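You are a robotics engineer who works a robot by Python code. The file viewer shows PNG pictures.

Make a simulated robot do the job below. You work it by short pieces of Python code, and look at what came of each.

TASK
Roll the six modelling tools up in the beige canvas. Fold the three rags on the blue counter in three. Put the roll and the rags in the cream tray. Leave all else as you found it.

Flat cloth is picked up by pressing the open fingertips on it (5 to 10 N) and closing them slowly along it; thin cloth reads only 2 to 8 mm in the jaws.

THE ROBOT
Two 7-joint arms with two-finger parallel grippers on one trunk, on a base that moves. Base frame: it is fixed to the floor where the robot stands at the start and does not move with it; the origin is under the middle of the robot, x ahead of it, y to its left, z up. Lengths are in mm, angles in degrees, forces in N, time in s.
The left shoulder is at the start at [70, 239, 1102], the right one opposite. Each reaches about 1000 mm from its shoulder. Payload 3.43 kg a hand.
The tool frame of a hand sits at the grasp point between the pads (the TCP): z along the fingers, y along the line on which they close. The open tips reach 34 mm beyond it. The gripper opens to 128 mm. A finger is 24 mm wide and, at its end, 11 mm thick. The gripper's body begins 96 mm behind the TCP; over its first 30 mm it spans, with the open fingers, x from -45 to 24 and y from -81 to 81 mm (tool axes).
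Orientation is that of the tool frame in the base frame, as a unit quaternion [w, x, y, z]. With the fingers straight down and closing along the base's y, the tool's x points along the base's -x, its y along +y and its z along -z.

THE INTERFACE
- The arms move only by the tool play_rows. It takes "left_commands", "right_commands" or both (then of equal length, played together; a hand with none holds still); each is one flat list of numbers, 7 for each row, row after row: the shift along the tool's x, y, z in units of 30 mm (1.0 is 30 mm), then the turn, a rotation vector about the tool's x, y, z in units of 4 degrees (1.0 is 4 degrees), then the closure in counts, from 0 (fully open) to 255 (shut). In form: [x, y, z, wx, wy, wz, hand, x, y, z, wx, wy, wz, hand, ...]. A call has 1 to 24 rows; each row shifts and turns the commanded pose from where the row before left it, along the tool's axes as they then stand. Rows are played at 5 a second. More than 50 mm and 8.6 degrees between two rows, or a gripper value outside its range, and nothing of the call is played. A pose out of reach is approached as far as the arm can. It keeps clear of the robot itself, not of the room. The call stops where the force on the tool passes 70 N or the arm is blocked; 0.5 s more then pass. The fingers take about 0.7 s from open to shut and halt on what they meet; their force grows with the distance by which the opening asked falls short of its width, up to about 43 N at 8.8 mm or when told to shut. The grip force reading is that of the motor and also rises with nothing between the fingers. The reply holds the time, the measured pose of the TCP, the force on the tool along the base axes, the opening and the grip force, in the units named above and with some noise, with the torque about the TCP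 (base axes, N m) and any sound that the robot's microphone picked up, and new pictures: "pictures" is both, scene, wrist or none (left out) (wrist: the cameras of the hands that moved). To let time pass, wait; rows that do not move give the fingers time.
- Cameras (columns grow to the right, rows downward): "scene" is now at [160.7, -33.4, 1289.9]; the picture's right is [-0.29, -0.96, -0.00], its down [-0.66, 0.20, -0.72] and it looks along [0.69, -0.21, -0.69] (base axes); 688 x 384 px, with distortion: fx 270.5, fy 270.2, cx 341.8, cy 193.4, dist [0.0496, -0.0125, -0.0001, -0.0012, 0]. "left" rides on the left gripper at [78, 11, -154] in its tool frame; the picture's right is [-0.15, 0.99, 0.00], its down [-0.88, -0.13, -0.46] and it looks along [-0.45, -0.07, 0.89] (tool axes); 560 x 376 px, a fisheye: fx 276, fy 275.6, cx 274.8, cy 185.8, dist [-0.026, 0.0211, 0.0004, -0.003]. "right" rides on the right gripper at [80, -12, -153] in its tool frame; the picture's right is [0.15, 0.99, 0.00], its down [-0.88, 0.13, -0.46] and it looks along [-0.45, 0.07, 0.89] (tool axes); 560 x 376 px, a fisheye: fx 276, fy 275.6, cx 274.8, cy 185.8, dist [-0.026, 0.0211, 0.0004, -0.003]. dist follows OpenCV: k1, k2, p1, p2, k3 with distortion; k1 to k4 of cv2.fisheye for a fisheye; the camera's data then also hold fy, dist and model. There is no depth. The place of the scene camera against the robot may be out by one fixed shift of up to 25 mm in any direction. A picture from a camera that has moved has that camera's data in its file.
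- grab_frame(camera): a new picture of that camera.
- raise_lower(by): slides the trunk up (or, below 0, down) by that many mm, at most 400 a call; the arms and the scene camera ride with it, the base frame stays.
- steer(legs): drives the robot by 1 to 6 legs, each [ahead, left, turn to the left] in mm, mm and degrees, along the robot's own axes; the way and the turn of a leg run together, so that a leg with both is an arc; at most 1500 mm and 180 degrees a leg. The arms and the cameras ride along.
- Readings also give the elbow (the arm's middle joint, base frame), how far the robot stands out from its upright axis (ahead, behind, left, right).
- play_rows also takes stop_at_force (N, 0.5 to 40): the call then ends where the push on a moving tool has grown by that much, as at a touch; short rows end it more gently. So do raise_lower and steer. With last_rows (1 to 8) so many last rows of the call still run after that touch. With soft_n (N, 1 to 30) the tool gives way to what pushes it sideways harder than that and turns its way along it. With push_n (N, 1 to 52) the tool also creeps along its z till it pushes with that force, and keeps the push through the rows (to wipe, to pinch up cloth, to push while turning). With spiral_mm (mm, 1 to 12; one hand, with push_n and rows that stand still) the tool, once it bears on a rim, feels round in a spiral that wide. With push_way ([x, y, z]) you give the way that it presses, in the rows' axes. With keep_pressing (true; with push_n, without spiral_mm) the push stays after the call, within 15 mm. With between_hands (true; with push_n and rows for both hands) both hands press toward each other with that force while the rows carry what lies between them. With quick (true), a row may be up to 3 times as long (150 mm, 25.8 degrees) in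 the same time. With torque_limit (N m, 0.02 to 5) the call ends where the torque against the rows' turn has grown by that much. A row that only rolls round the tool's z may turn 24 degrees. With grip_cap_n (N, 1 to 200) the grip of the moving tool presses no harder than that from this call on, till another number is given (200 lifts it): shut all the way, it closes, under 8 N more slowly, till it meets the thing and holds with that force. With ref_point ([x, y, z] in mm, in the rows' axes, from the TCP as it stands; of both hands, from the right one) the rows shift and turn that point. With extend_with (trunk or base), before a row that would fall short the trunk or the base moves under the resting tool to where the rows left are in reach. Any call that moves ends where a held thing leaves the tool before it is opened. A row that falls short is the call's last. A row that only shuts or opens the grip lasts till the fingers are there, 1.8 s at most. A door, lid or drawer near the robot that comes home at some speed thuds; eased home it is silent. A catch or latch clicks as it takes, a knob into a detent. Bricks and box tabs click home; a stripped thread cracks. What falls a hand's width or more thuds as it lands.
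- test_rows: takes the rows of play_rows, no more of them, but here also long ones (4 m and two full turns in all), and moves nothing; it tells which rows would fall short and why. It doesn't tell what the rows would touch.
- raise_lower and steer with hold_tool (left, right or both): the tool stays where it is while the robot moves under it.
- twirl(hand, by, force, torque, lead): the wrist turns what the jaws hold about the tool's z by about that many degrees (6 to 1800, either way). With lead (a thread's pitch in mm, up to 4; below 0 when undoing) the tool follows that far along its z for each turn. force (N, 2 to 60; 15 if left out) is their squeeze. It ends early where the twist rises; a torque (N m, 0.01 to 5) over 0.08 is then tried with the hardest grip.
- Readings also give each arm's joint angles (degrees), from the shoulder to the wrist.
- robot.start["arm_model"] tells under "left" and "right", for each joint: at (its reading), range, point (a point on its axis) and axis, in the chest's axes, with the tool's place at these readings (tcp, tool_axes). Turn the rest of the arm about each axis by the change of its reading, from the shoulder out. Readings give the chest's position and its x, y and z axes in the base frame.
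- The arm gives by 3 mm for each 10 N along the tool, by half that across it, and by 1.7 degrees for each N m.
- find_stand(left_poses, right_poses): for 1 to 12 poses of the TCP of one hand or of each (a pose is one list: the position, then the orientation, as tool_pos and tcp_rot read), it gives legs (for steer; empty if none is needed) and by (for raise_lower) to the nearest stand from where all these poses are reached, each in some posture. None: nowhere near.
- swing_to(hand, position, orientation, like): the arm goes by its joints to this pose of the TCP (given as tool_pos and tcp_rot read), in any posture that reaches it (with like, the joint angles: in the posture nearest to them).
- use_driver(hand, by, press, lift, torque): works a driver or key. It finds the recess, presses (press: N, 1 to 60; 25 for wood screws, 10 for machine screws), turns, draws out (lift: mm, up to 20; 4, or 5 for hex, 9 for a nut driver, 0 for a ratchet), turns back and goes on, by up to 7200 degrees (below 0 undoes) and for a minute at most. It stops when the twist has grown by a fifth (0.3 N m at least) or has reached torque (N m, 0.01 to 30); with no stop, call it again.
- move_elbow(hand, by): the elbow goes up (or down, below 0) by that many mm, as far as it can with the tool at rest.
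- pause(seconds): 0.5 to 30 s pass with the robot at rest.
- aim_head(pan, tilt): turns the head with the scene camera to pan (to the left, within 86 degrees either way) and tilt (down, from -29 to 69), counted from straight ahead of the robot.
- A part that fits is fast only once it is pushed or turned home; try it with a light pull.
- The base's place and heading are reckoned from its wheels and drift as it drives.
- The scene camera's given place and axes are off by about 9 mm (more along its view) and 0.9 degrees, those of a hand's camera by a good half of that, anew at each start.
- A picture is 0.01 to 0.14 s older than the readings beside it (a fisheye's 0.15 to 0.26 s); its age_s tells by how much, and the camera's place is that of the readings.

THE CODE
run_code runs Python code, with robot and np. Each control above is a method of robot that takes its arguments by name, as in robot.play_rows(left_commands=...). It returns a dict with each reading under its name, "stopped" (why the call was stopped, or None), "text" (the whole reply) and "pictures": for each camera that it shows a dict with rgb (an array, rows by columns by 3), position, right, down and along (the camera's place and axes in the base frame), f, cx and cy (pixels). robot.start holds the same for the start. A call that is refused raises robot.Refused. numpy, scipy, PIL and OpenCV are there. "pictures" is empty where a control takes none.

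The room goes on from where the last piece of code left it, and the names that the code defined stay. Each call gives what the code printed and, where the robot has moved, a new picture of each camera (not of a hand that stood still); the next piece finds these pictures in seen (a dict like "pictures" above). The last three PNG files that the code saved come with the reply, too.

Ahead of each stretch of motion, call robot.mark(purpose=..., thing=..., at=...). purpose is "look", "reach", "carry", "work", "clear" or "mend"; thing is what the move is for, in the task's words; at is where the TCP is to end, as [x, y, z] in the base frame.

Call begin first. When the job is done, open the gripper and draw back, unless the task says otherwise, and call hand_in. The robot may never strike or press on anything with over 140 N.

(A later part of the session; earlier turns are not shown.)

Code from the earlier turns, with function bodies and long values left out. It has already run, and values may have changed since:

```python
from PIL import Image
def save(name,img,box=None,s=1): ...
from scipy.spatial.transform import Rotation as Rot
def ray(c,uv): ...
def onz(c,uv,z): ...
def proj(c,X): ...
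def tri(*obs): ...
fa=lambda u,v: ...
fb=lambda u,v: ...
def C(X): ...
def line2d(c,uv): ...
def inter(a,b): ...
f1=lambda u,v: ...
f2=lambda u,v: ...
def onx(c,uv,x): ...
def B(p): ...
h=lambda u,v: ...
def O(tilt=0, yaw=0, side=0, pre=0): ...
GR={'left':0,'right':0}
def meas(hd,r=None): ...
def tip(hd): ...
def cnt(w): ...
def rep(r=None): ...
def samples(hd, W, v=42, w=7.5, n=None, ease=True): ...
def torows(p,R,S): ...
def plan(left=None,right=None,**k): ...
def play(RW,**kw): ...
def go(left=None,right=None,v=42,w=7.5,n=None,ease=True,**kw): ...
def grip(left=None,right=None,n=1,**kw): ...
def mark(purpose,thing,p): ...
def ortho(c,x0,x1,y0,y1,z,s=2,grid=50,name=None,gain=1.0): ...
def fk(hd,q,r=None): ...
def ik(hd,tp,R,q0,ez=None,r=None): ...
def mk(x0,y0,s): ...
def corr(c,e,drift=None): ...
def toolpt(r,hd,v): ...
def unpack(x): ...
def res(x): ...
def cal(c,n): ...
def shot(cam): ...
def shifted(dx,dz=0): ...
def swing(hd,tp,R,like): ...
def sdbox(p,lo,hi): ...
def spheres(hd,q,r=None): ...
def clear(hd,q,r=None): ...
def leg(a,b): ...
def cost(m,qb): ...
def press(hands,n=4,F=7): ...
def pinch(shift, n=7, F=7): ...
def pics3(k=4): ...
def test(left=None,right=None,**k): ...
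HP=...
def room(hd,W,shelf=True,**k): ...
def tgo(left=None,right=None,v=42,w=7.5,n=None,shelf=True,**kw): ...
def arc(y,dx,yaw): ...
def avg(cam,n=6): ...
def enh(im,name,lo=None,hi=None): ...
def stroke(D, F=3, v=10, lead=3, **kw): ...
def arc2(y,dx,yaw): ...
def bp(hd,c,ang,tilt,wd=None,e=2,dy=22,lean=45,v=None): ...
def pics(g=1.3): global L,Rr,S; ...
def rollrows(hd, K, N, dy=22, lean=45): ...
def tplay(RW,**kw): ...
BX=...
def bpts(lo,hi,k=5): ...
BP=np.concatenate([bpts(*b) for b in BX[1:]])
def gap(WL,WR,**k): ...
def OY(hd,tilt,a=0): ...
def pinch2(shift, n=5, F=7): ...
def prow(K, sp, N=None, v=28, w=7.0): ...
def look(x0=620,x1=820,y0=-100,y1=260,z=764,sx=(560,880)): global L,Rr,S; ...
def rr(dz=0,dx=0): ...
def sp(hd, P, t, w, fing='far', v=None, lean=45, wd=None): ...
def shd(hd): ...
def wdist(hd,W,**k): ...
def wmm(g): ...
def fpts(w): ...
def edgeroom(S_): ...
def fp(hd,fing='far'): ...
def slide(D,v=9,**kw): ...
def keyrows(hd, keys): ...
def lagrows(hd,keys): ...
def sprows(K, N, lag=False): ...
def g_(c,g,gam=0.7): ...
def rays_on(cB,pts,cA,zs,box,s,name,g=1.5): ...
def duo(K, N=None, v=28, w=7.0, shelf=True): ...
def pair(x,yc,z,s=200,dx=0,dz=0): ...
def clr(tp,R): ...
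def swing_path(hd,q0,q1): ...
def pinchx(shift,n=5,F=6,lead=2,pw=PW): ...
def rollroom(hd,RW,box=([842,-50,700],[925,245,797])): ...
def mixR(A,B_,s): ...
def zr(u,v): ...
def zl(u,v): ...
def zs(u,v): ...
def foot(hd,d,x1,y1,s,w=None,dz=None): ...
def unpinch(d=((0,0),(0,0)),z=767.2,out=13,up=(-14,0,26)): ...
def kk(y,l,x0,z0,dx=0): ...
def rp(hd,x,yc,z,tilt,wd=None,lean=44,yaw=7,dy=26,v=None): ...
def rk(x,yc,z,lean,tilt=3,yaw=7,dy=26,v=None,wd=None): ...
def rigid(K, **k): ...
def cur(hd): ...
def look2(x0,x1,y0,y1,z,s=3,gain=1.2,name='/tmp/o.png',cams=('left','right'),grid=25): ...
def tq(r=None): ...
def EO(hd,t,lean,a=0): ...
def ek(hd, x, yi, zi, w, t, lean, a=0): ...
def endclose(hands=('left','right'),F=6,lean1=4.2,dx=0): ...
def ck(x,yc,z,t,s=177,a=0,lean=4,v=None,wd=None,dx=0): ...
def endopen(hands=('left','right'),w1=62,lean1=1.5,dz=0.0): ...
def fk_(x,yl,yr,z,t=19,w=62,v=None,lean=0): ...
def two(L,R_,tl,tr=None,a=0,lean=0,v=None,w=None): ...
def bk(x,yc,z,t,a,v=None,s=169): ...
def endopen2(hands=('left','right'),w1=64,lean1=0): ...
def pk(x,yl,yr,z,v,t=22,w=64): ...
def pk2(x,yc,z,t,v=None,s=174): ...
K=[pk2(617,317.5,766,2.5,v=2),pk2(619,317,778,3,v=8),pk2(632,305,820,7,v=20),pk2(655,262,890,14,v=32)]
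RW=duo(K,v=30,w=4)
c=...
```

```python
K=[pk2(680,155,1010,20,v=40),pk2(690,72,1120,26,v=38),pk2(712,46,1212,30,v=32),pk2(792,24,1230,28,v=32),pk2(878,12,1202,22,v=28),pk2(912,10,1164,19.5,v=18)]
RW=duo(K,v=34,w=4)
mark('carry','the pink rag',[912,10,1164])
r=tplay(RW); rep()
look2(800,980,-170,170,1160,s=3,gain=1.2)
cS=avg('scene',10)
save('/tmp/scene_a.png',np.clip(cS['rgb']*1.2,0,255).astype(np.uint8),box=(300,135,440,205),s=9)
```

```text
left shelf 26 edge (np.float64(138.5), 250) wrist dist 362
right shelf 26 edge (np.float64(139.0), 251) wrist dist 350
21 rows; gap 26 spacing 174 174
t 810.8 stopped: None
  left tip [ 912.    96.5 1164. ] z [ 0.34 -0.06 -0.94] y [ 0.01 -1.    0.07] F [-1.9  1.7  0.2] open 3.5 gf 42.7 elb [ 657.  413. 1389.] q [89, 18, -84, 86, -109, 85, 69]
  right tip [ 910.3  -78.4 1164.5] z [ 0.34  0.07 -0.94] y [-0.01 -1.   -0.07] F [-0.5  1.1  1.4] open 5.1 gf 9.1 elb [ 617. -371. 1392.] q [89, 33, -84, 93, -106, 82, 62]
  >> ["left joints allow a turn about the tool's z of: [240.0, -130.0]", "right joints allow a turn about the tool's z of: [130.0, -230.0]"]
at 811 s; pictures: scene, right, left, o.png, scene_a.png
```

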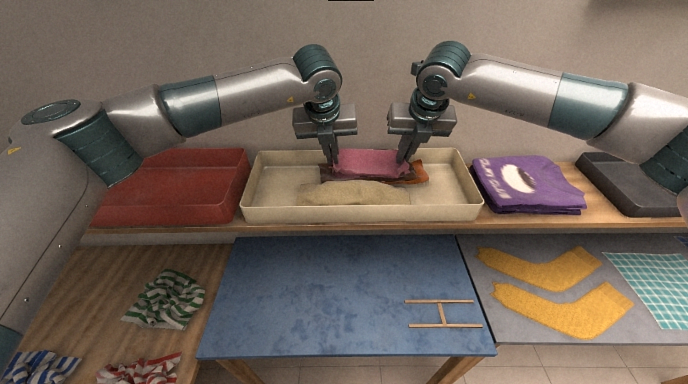

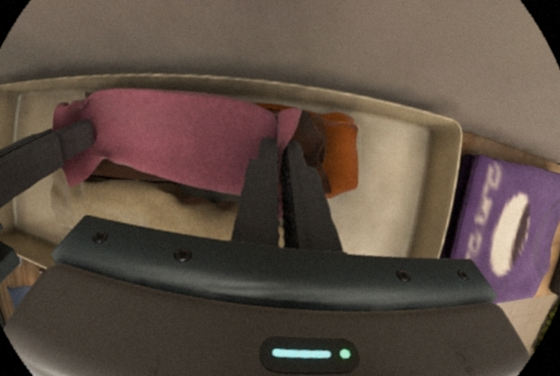

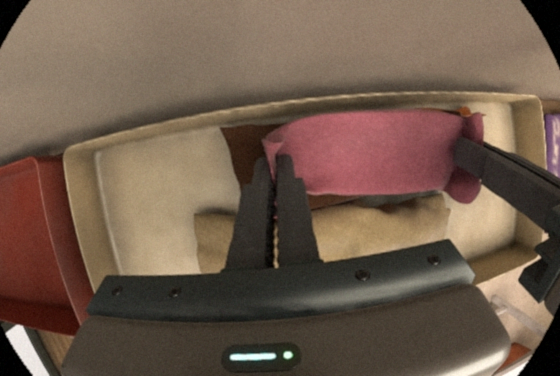

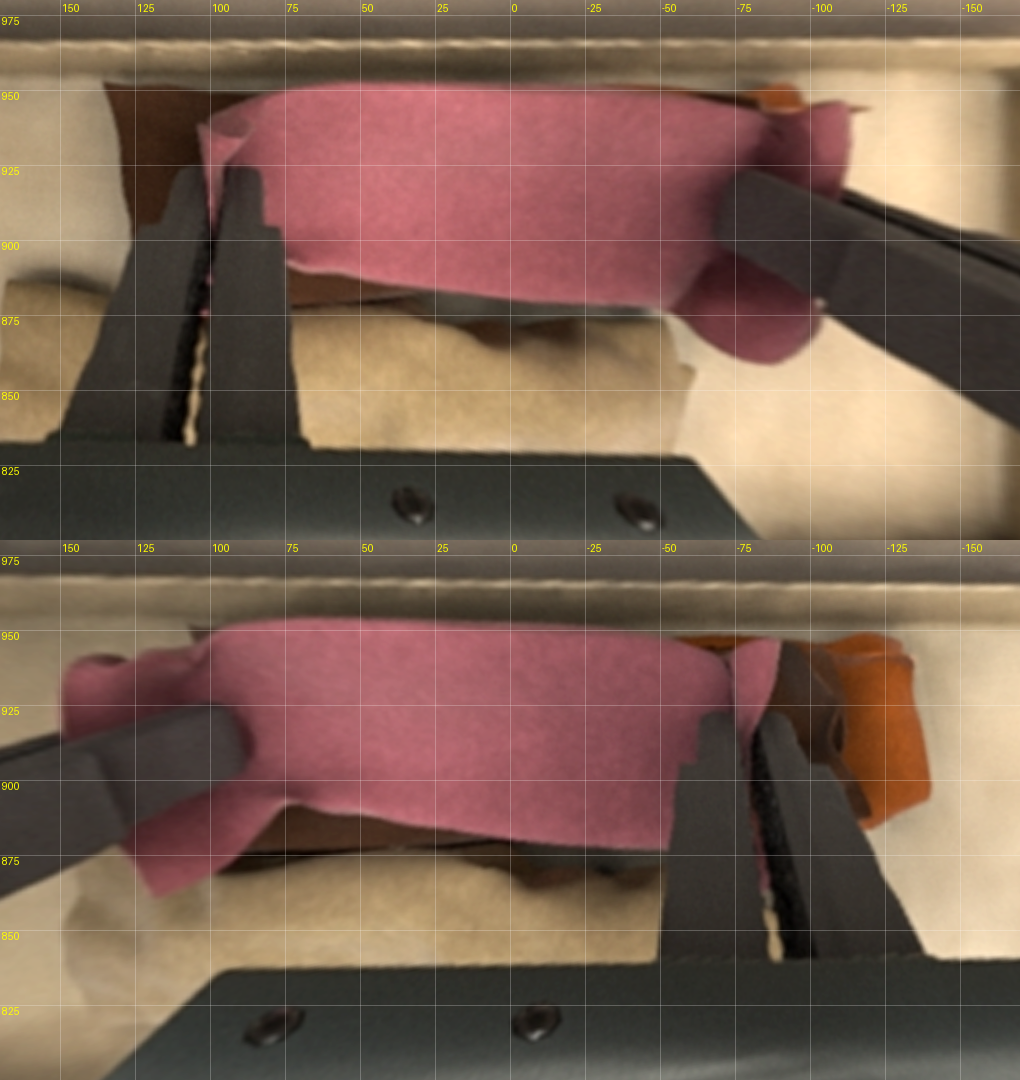

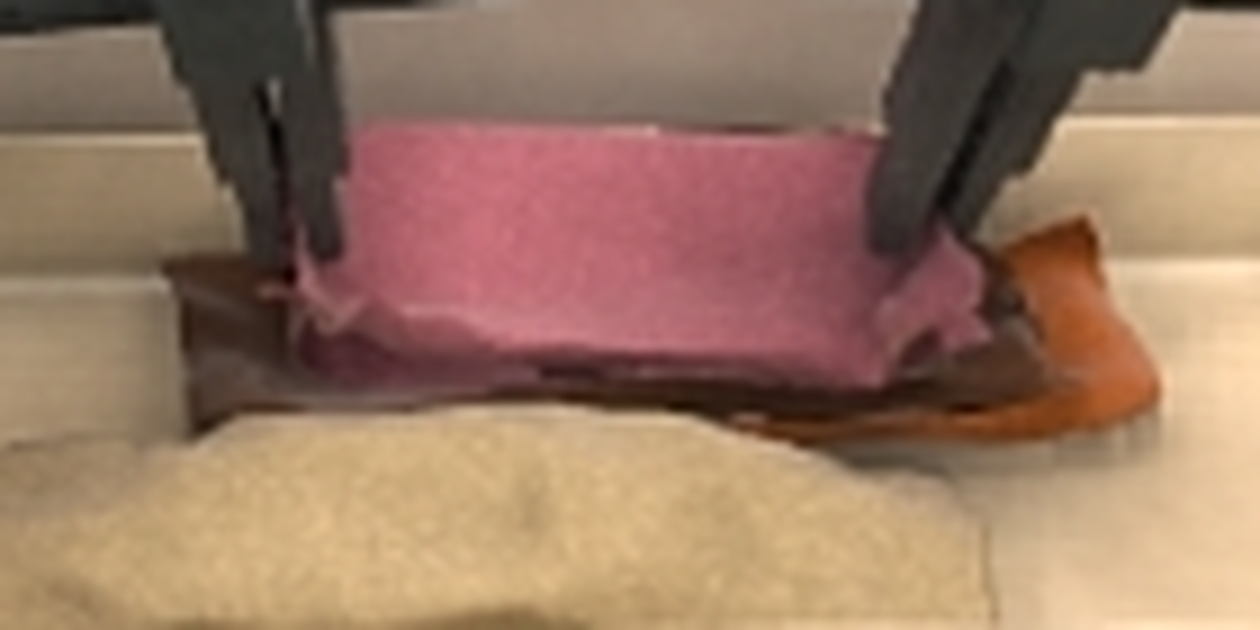

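```python
RW=duo([ck(912,16,1140,19.5,s=177,lean=4.2,v=7),ck(912,17,1126,19.5,s=178,lean=4.2,v=5),ck(912,17,1115,19.5,s=178,lean=4.2,v=3)],v=5,w=4,shelf=False)
mark('carry','the pink rag',[912,17,1119])
r=tplay(RW,stop_at_force=3.5); rep(); GR['left']=GR['right']=255
look2(800,980,-170,170,1125,s=3,gain=1.2)
cS=avg('scene',10)
save('/tmp/scene_a.png',np.clip(cS['rgb']*1.2,0,255).astype(np.uint8),box=(300,135,440,205),s=9)
```

```text
left shelf 51 edge (np.float64(349.5), 455) wrist dist 610
right shelf 51 edge (np.float64(349.5), 455) wrist dist 581
12 rows; gap 28 spacing 175 178
STOP stopped in row 11 (left hand): the force on the tool changed by as much as was asked; the commanded pose now lies on the row's line, as far along as the tool got
t 813.7 stopped: stopped in row 11 (left hand): the force on the tool changed by as much as was asked; the commanded pose now lies on the row's line, as far along as the tool got
  left tip [ 912.2  105.6 1123.6] z [ 0.33 -0.07 -0.94] y [-0.   -1.    0.08] F [-2.1  1.4  2.1] open 3.5 gf 43.2 elb [ 654.  423. 1364.] q [85, 19, -85, 86, -111, 82, 68]
  right tip [ 912.3  -72.  1122.7] z [ 0.34  0.07 -0.94] y [ 0.   -1.   -0.07] F [-0.3  1.3  2. ] open 5.1 gf 9.4 elb [ 620. -367. 1373.] q [87, 32, -87, 92, -108, 78, 62]
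  >> ["left joints allow a turn about the tool's z of: [240.0, -110.0]", "right joints allow a turn about the tool's z of: [140.0, -230.0]", "stopped in row 11 (left hand): the force on the tool changed by as much as was asked; the commanded pose now lies on the row's line, as far along as the tool got"]
at 814 s; pictures: scene, right, left, o.png, scene_a.png
```

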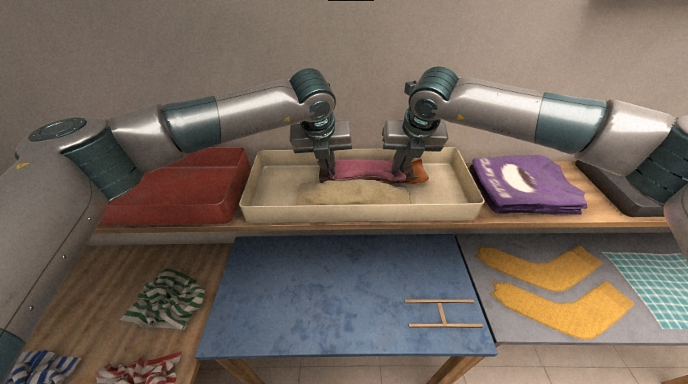

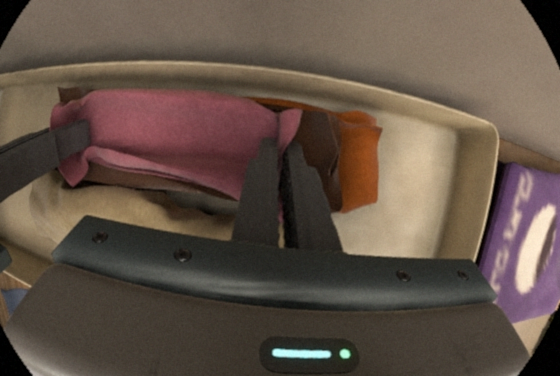

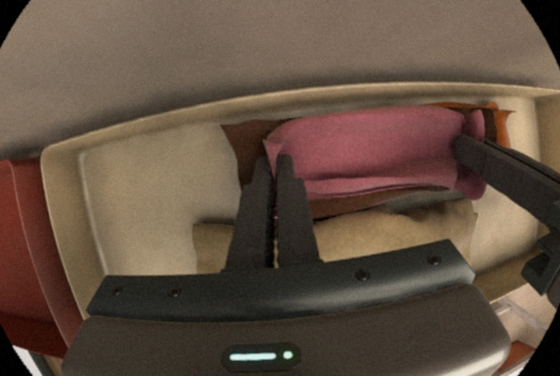

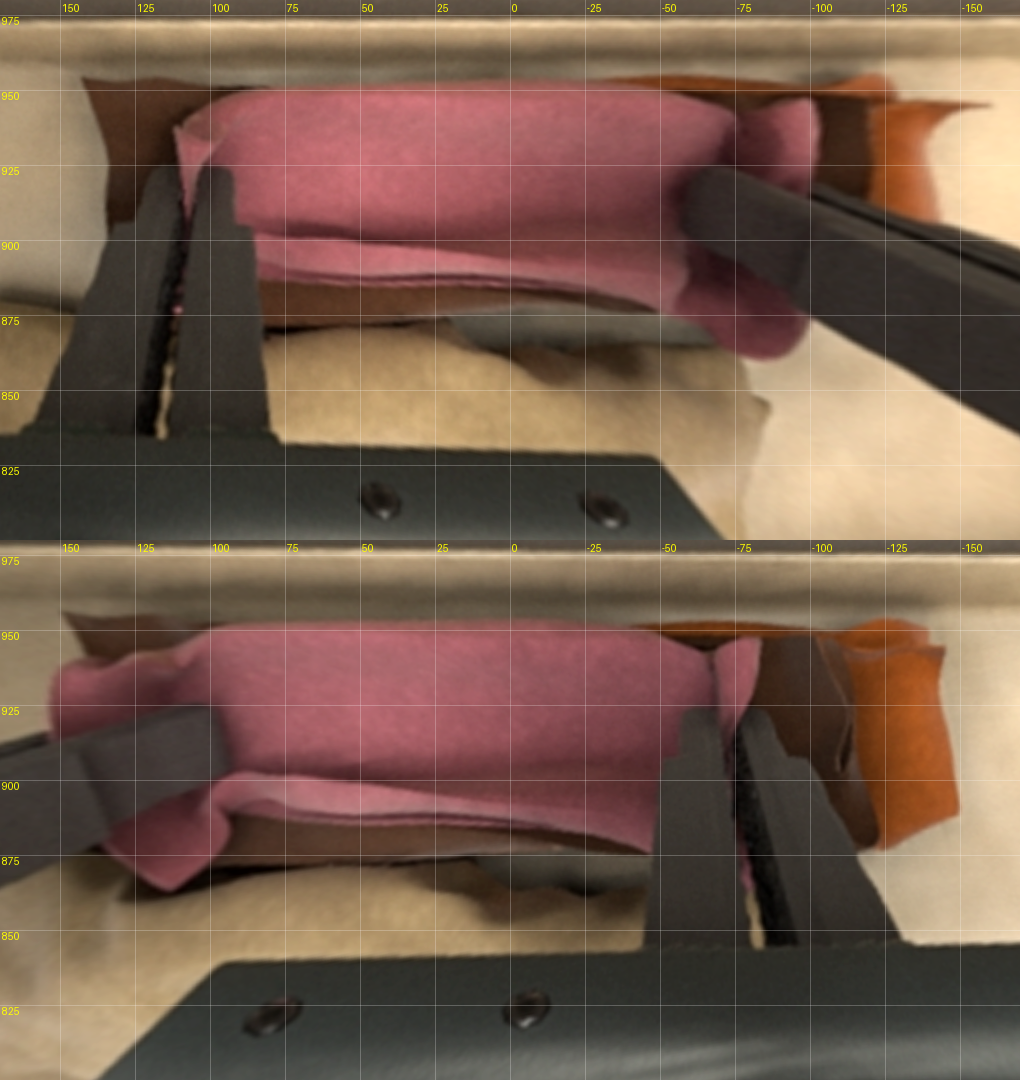

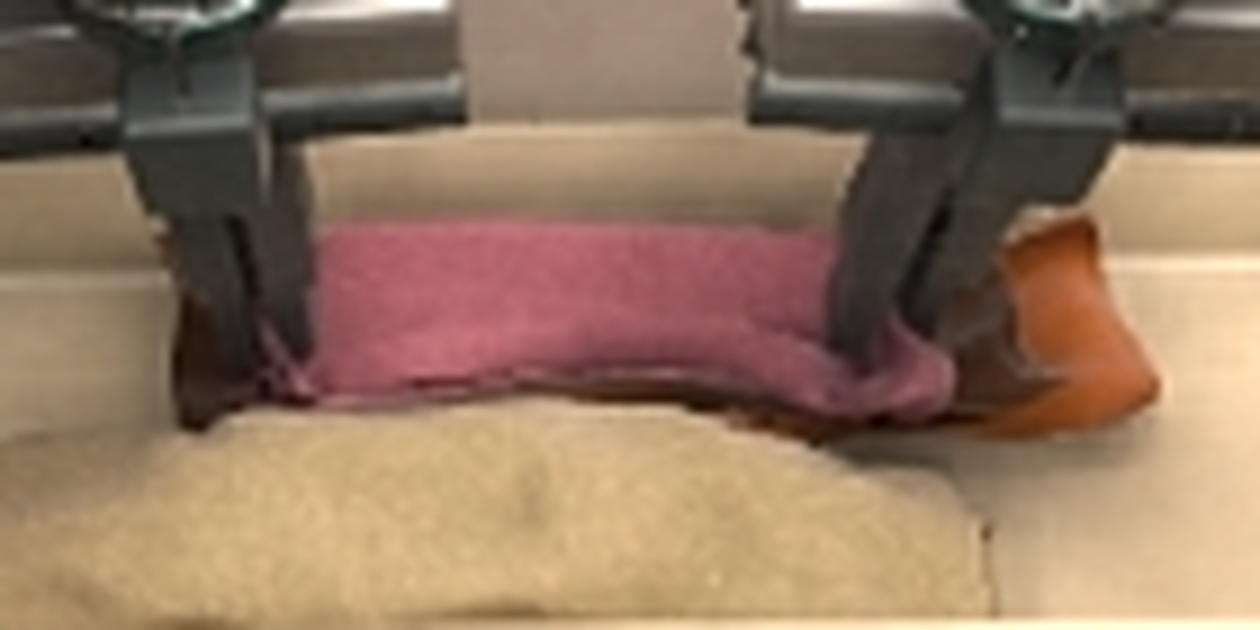

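```python
RW=endopen2(w1=60,lean1=-3)
for hd in ('left','right'):
    s=1 if hd=='left' else -1
    p,R=meas(hd)
    for r_ in RW[hd]: p=p+R.apply(r_[:3]*30); R=R*Rot.from_rotvec(np.radians(r_[3:6]*4))
    t0=p+R.apply([0,0,34])
    out=[(t0+d-R.apply([0,0,34]),R,float(cnt(60))) for d in np.array([[0,-s*1,4],[-1,-s*3,12],[-3,-s*5,24],[-5,-s*7,37],[-7,-s*8,45]],float)]
    RW[hd]=np.vstack([RW[hd],torows(p,R,out)])
mark('clear','the pink rag',[905,17,1168])
r=tplay(RW,grip_cap_n=200); rep()
cR=avg('right',10); cL=avg('left',10); cS=avg('scene',10)
save('/tmp/right_a.png',np.clip(cR['rgb']*1.7,0,255).astype(np.uint8),box=(20,60,360,210),s=4)
save('/tmp/left_a.png',np.clip(cL['rgb']*1.5,0,255).astype(np.uint8),box=(220,75,560,225),s=4)
save('/tmp/scene_a.png',np.clip(cS['rgb']*1.3,0,255).astype(np.uint8),box=(300,140,440,205),s=9)
```

```text
left edge room (np.float64(358.2), 467)
right edge room (np.float64(357.3), 466)
t 816.8 stopped: None
  left tip [ 905.3  126.1 1169.6] z [ 0.33  0.05 -0.94] y [-0.   -1.   -0.05] F [-1.3  1.4 -0.1] open 60.1 gf 0.1 elb [ 658.  414. 1401.] q [91, 18, -86, 87, -109, 90, 67]
  right tip [ 904.8  -91.1 1169.2] z [ 0.33 -0.05 -0.94] y [ 0.   -1.    0.05] F [-0.1  1.   1. ] open 60.5 gf 0.1 elb [ 623. -360. 1407.] q [92, 31, -88, 94, -107, 86, 62]
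  >> ["left joints allow a turn about the tool's z of: [240.0, -110.0]", "right joints allow a turn about the tool's z of: [130.0, -230.0]"]
at 817 s; pictures: scene, right, left, right_a.png, left_a.png, scene_a.png
```

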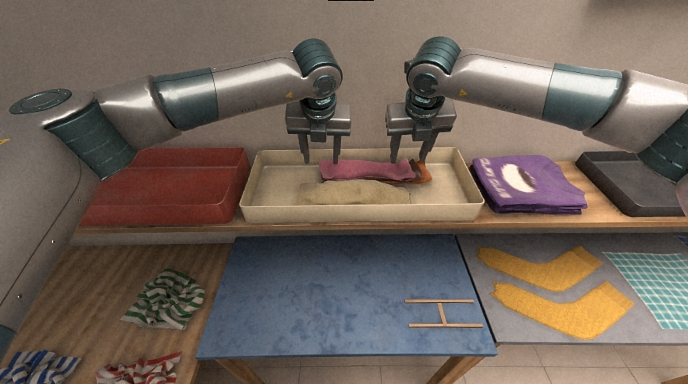

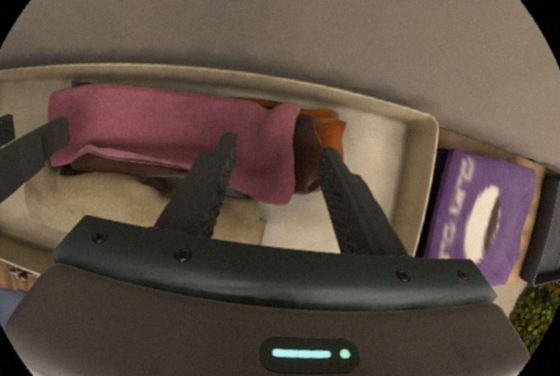

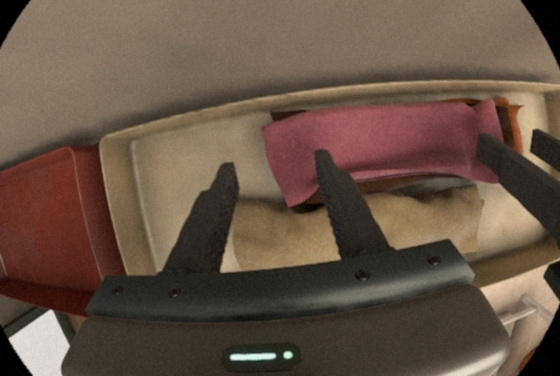

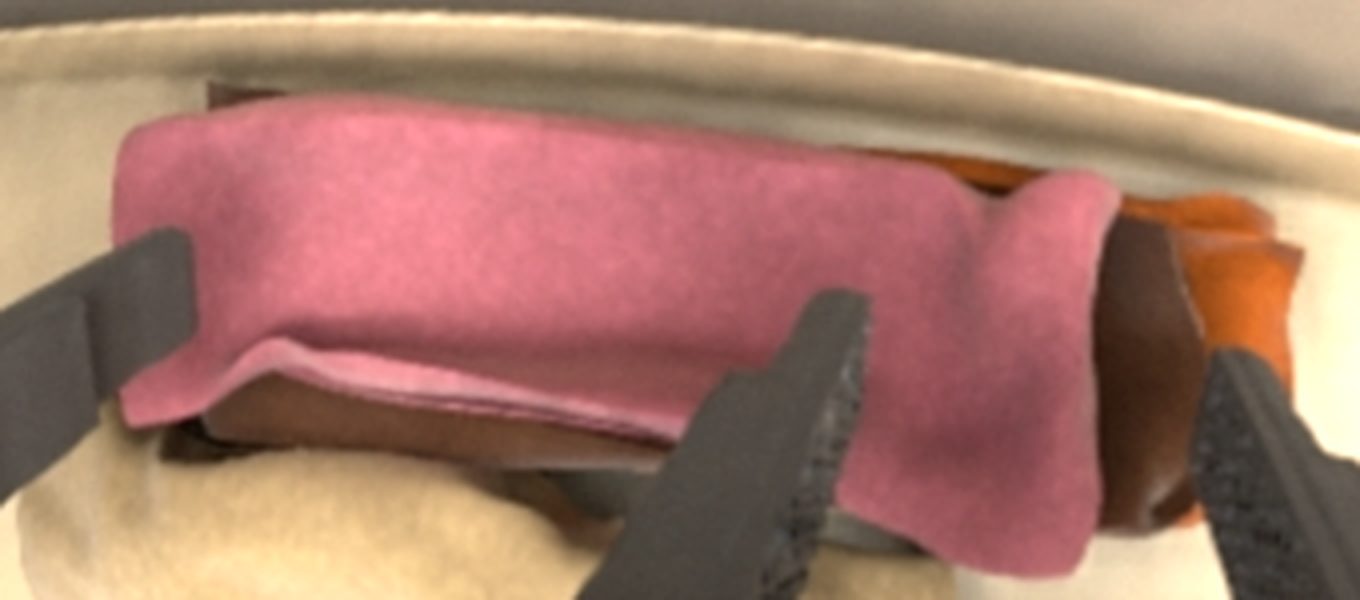

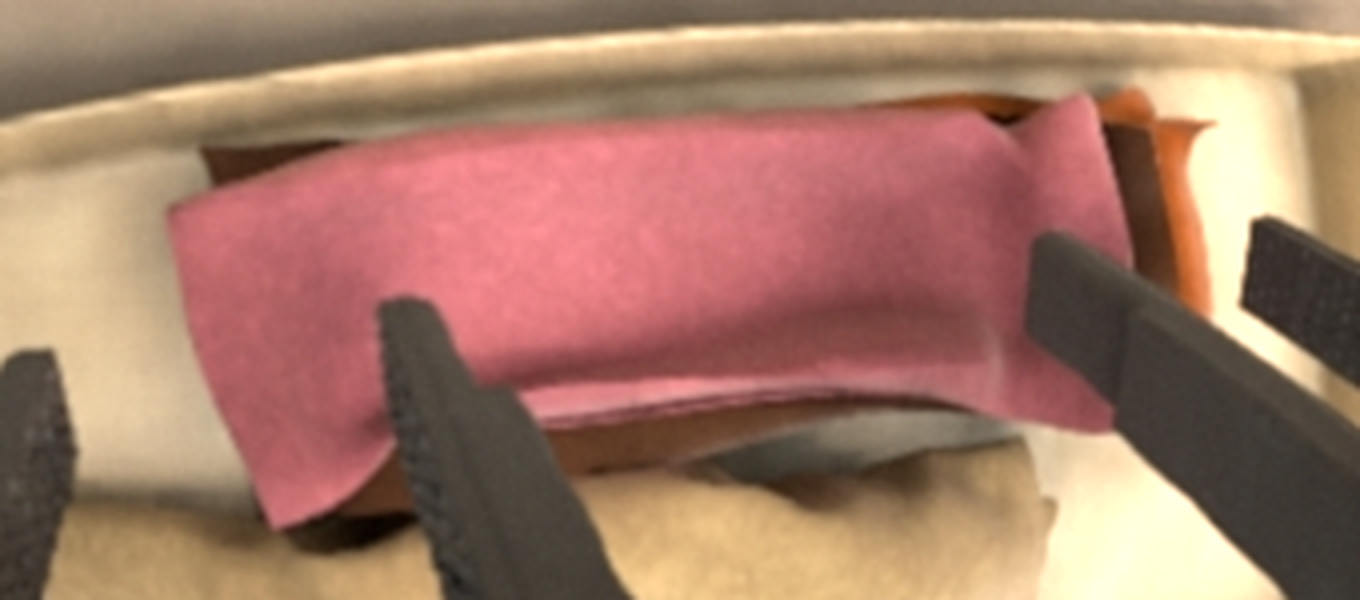

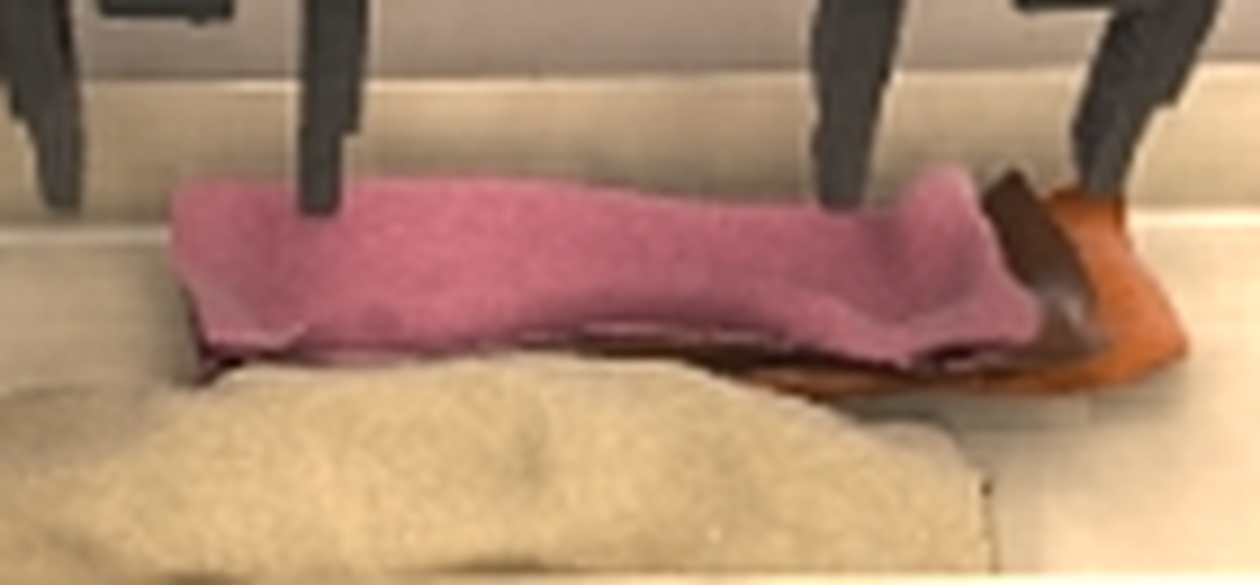

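```python
for nm,obs in (('curl peak',((cR,(90,145)),(cS,(333.9,176.1)))),('pink near left corner',((cR,(52,166)),(cL,(289,207)))),('pink far left',((cR,(52,93)),(cL,(262.5,127)))),('pink far right',((cR,(296,105)),(cL,(492,99)))),('pink near right',((cR,(288,203)),(cL,(497,182)))),('brown far left',((cR,(72,81)),(cL,(270.5,112))))):
    X,e=tri(*obs); print(nm,C(X),e)
ims=[ortho(c,790,980,-190,190,1138,s=3,grid=25,gain=1.2) for c in (cL,cR)]
W_=Image.new('RGB',(ims[0].width,ims[0].height*2)); W_.paste(ims[0],(0,0)); W_.paste(ims[1],(0,ims[0].height)); W_.save('/tmp/o.png')
```

```text
curl peak [ 894.    92.8 1121.6] [1.5, 1.5]
pink near left corner [ 871.5  121.9 1146.5] [0.1, 0.1]
pink far left [ 942.8  135.4 1142.3] [0.4, 0.4]
pink far right [ 950.1 -103.3 1135.3] [1.2, 1.2]
pink near right [ 861.6 -110.5 1123.3] [0.0, 0.0]
brown far left [ 958.6  129.2 1118.6] [0.0, 0.0]
at 817 s; pictures: o.png
```

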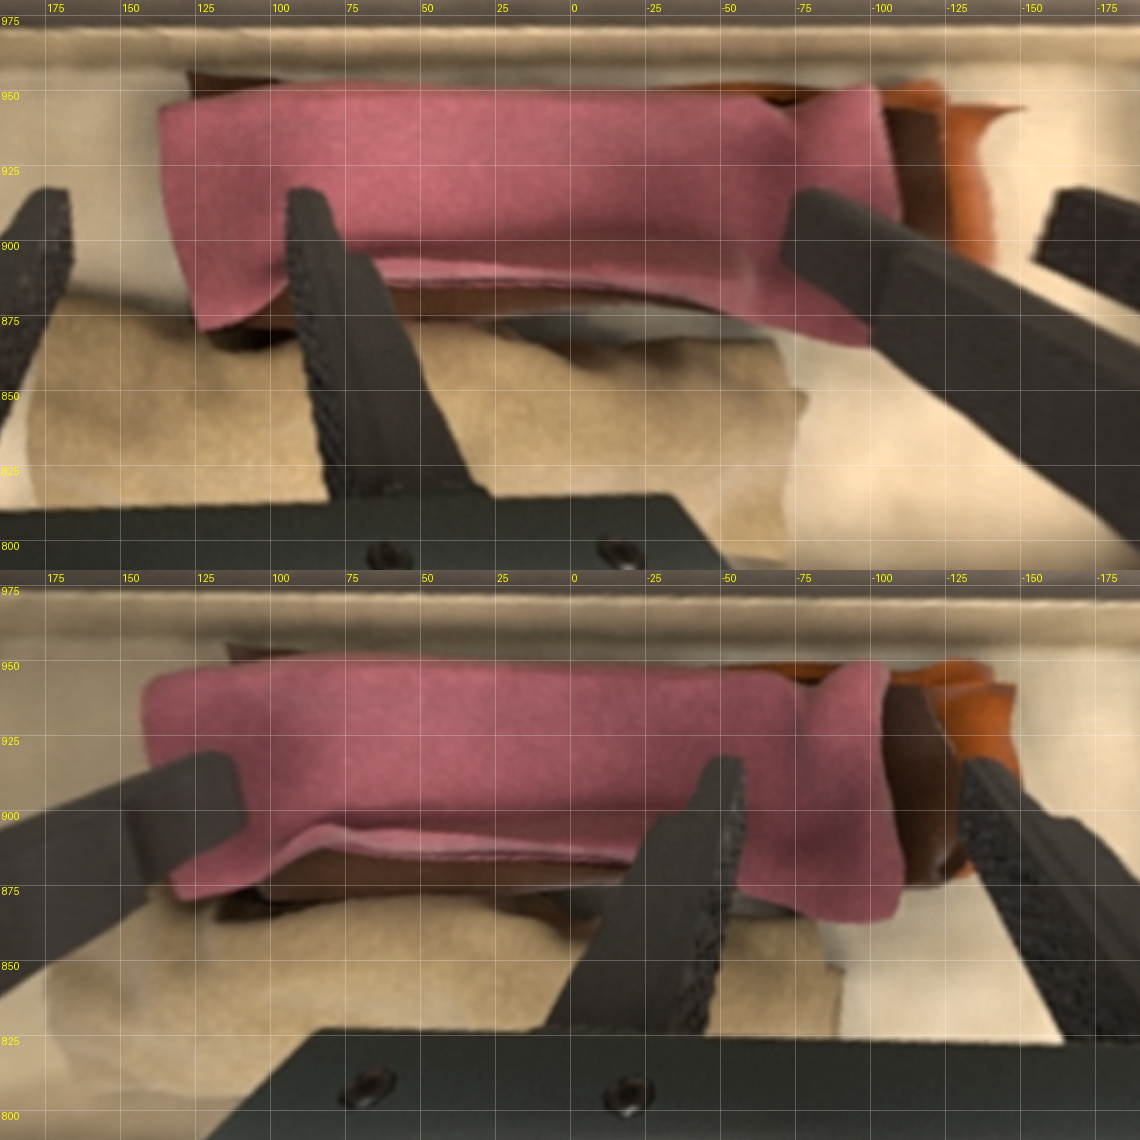

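```python
RL=EO('left',19.5,0); RR=EO('right',24,0)
WL=[((910,85,1170),RL,68),((915,45,1158),RL,68,14),((914,38,1142),RL,68,8),((904,38,1135),RL,68,5),((896,38,1128),RL,68,4),((893,38,1123.5),RL,68,2.5),((893,38,1123.2),RL,68,0.2),((891,38,1140),RL,68,9),((880,50,1175),RL,68,18)]
WR=[((890,-135,1190),RR,70),((850,-175,1212),RR,80),((800,-190,1222),RR,90)]
S=samples('left',WL,v=20,w=4); N=len(S); print(N)
SR=samples('right',WR,v=26,w=4); print(len(SR)); SR=SR+[SR[-1]]*(N-len(SR))
g_min=min(min(sdbox(Q.inv().apply(p+R.apply(BP)-q),*b).min() for b in BX[1:]) for (p,R,_),(q,Q,_) in zip(S,SR)); print('gap',g_min)
print(max((p+R.apply(HP))[:,0].max() for p,R,g in S))
print(np.array([p+R.apply([0,0,34]) for p,R,g in S]).round())
RW={'left':torows(*meas('left'),S),'right':torows(*meas('right'),SR)}
```

```text
22
8
gap 41.778250296583124
955.6658159164807
[[ 907.  114. 1170.]
 [ 909.   95. 1170.]
 [ 911.   79. 1170.]
 [ 913.   64. 1167.]
 [ 915.   51. 1162.]
 [ 915.   44. 1157.]
 [ 915.   40. 1149.]
 [ 914.   38. 1142.]
 [ 911.   38. 1139.]
 [ 907.   38. 1136.]
 [ 903.   38. 1134.]
 [ 899.   38. 1131.]
 [ 897.   38. 1129.]
 [ 895.   38. 1127.]
 [ 893.   38. 1124.]
 [ 893.   38. 1123.]
 [ 893.   38. 1123.]
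 [ 893.   38. 1127.]
 [ 891.   38. 1138.]
 [ 889.   40. 1150.]
 [ 883.   46. 1167.]
 [ 880.   50. 1175.]]
at 817 s; pictures: none, as the robot has not moved
```

```python
mark('work','the pink rag',[893,38,1123])
r=tplay(RW); rep()
cR=avg('right',10); cL=avg('left',10); cS=avg('scene',10)
save('/tmp/right_a.png',np.clip(cR['rgb']*1.5,0,255).astype(np.uint8),box=(0,20,340,220),s=4)
save('/tmp/left_a.png',np.clip(cL['rgb']*1.5,0,255).astype(np.uint8),box=(140,55,480,245),s=4)
save('/tmp/scene_a.png',np.clip(cS['rgb']*1.3,0,255).astype(np.uint8),box=(290,140,445,215),s=8)
```

```text
t 822.3 stopped: None
  left tip [ 879.4   49.6 1175.3] z [ 0.33  0.   -0.94] y [-0. -1. -0.] F [-1.8  0.8  0.2] open 68.2 gf 0.0 elb [ 666.  367. 1399.] q [90, 11, -84, 87, -109, 91, 74]
  right tip [ 800.1 -190.5 1222.3] z [ 0.4  -0.   -0.91] y [-0. -1. -0.] F [0.2 1.  1. ] open 88.1 gf 0.1 elb [ 528. -484. 1423.] q [95, 52, -84, 119, -104, 88, 67]
  >> ["left joints allow a turn about the tool's z of: [250.0, -110.0]", "right joints allow a turn about the tool's z of: [110.0, -240.0]"]
at 822 s; pictures: scene, right, left, right_a.png, left_a.png, scene_a.png
```

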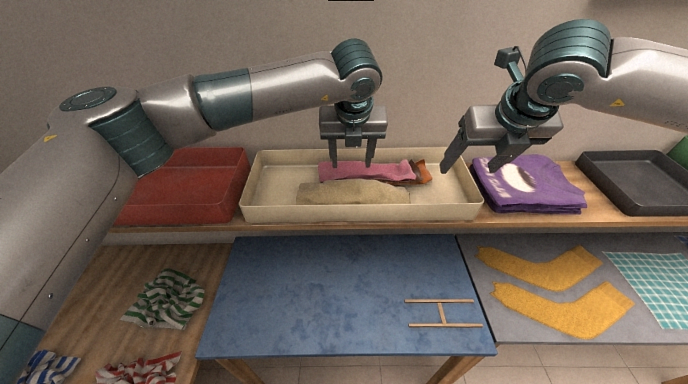

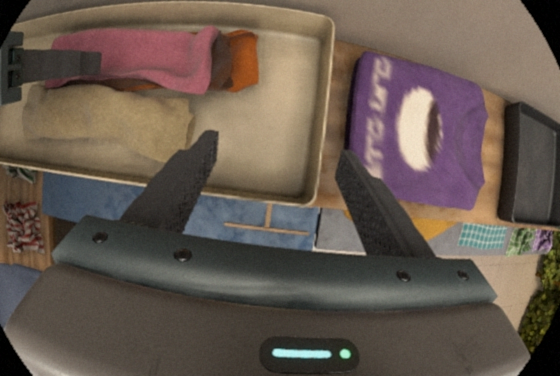

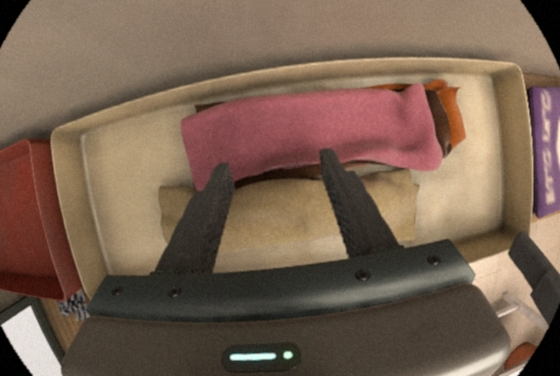

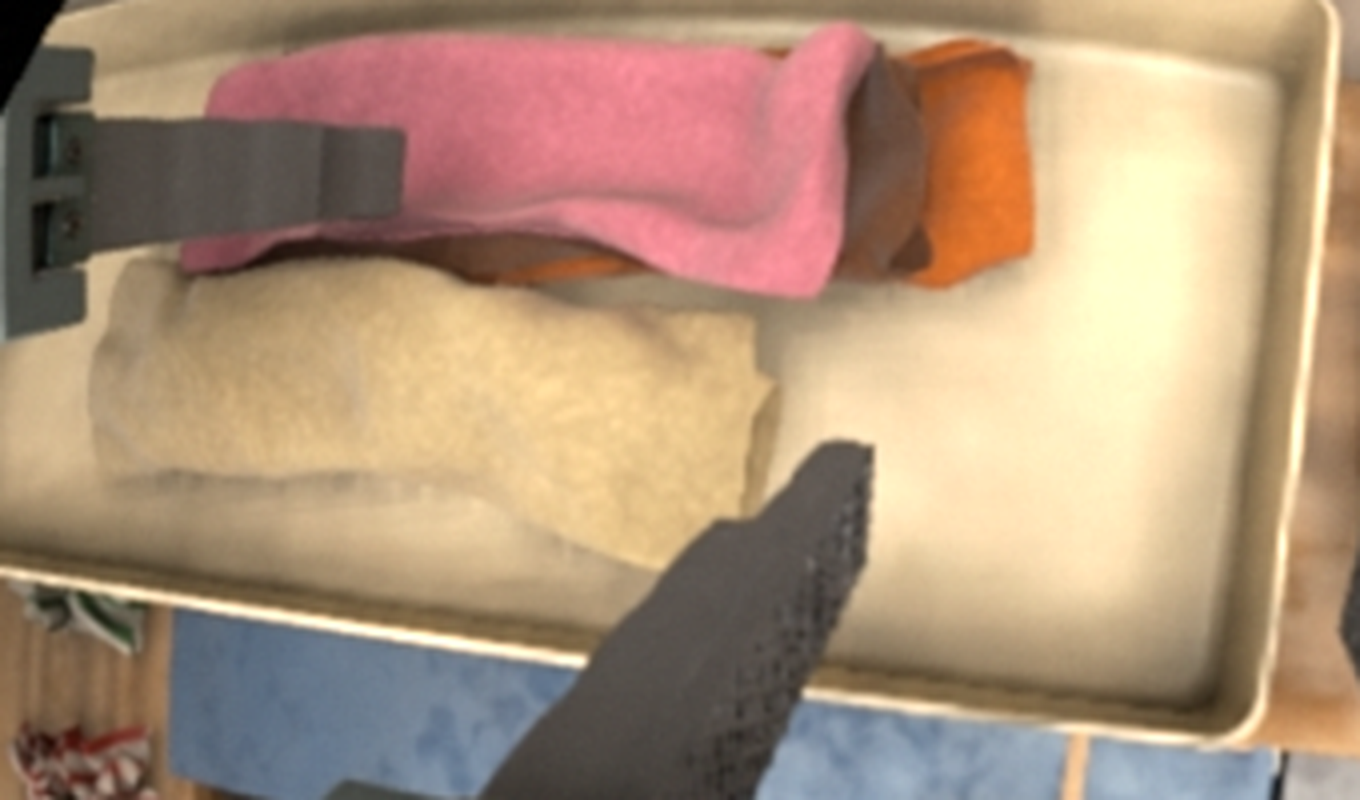

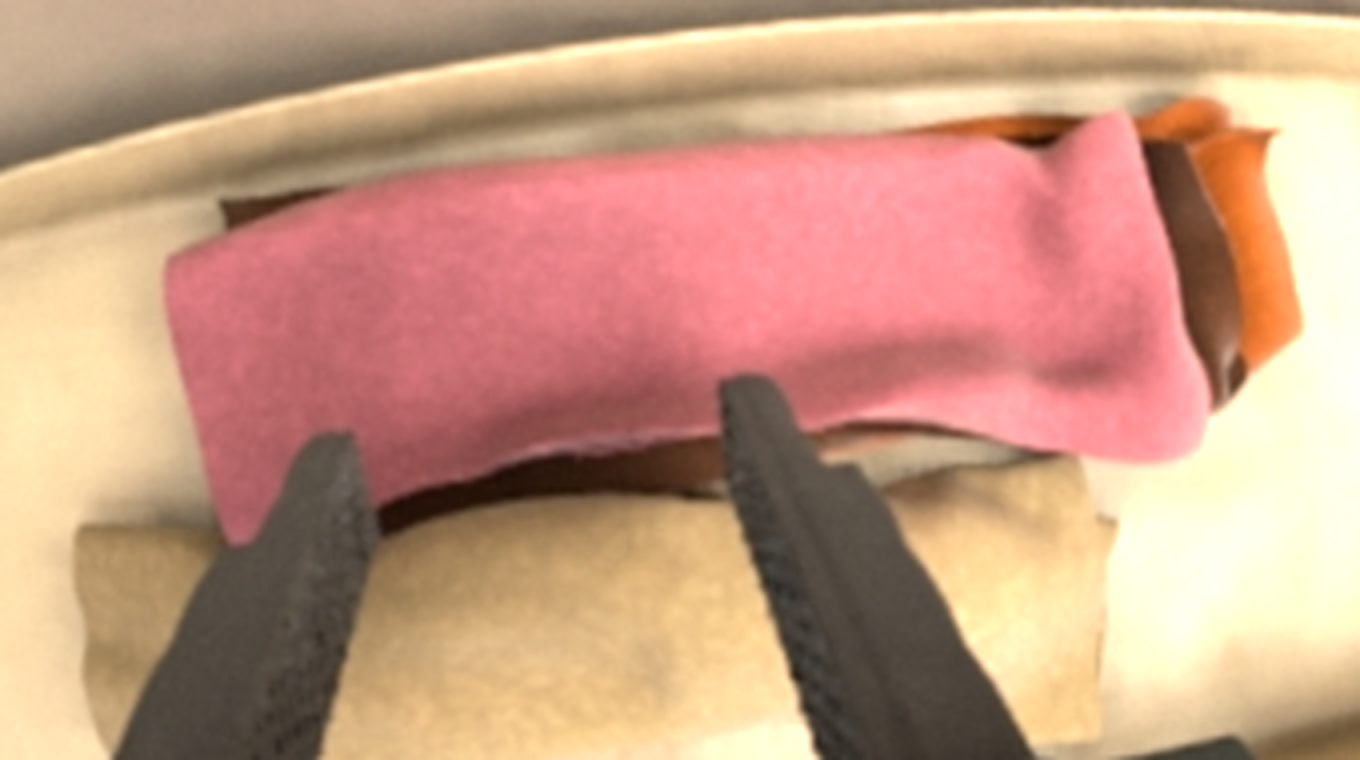

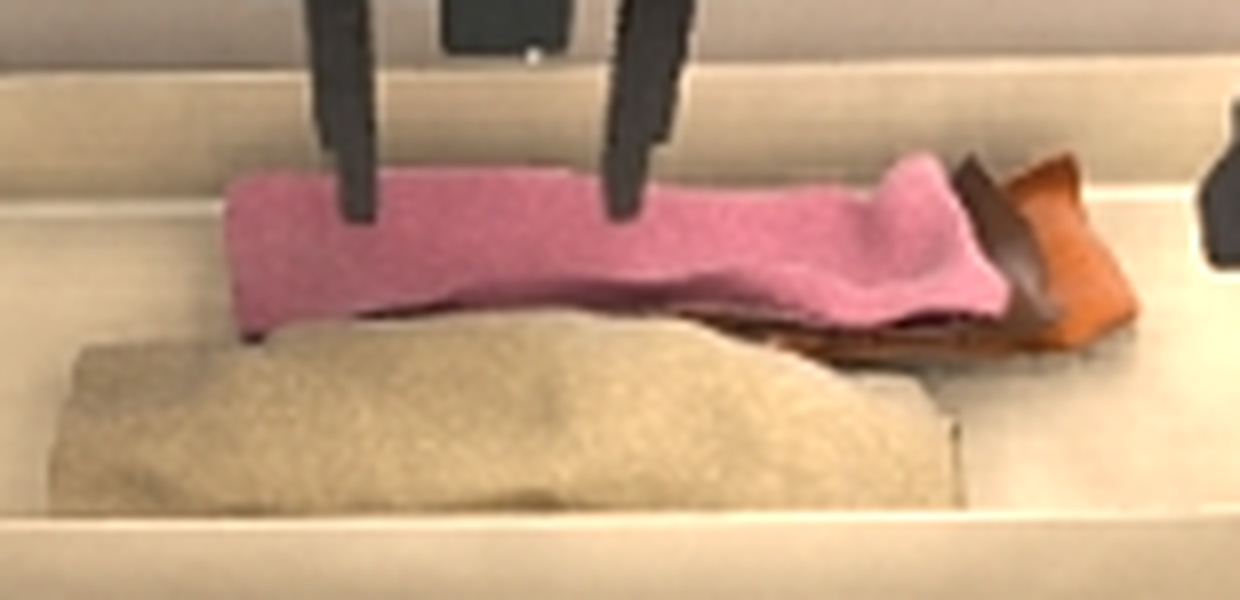

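```python
WL=[((840,95,1215),EO('left',23,0),90),((775,160,1235),EO('left',27,0),115),((715,205,1240),EO('left',30,0),127)]
WR=[((760,-170,1232),EO('right',27,0),110),((715,-135,1240),EO('right',30,0),127)]
print(gap(WL,WR,v=36,w=4),wdist('left',WL) if False else '')
mark('clear','the cream tray',[715,35,1240])
r=tgo(WL,WR,v=36,w=4); rep()
cR=avg('right',8); cL=avg('left',8); cS=avg('scene',10)
save('/tmp/scene_a.png',cS['rgb'],s=2)
ims=[ortho(c,740,980,-260,320,1128,s=2.2,grid=50,gain=1.1) for c in (cL,cR)]
W_=Image.new('RGB',(ims[0].width,ims[0].height*2)); W_.paste(ims[0],(0,0)); W_.paste(ims[1],(0,ims[0].height)); W_.save('/tmp/o.png')
c0=robot.start['pictures']['scene']
try:
    c0=dict(c0); 
    for k in cS:
        if k not in c0: c0[k]=cS[k]
    a=ortho(c0,540,980,-420,560,765,s=1.2,grid=100,gain=1.2); b=ortho(cS,540,980,-420,560,765,s=1.2,grid=100,gain=1.2)
    W_=Image.new('RGB',(a.width,a.height*2)); W_.paste(a,(0,0)); W_.paste(b,(0,a.height)); W_.save('/tmp/cmp.png')
except Exception as e: print(e)
```

```text
86 
t 825.3 stopped: None
  left tip [ 714.4  206.4 1238.8] z [ 0.5  -0.   -0.87] y [-0. -1.  0.] F [-1.3  1.4  0.6] open 127.1 gf 0.1 elb [ 601.  543. 1432.] q [95, 37, -80, 136, -108, 100, 96]
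  right tip [ 714.5 -134.5 1240.4] z [ 0.5   0.   -0.87] y [ 0. -1. -0.] F [-0.   0.8  1.3] open 125.2 gf 0.0 elb [ 541. -469. 1439.] q [98, 49, -83, 138, -107, 94, 87]
  >> ["left joints allow a turn about the tool's z of: [280.0, -80.0]", "right joints allow a turn about the tool's z of: [90.0, -260.0]"]
at 825 s; pictures: scene, right, left, scene_a.png, o.png, cmp.png
```

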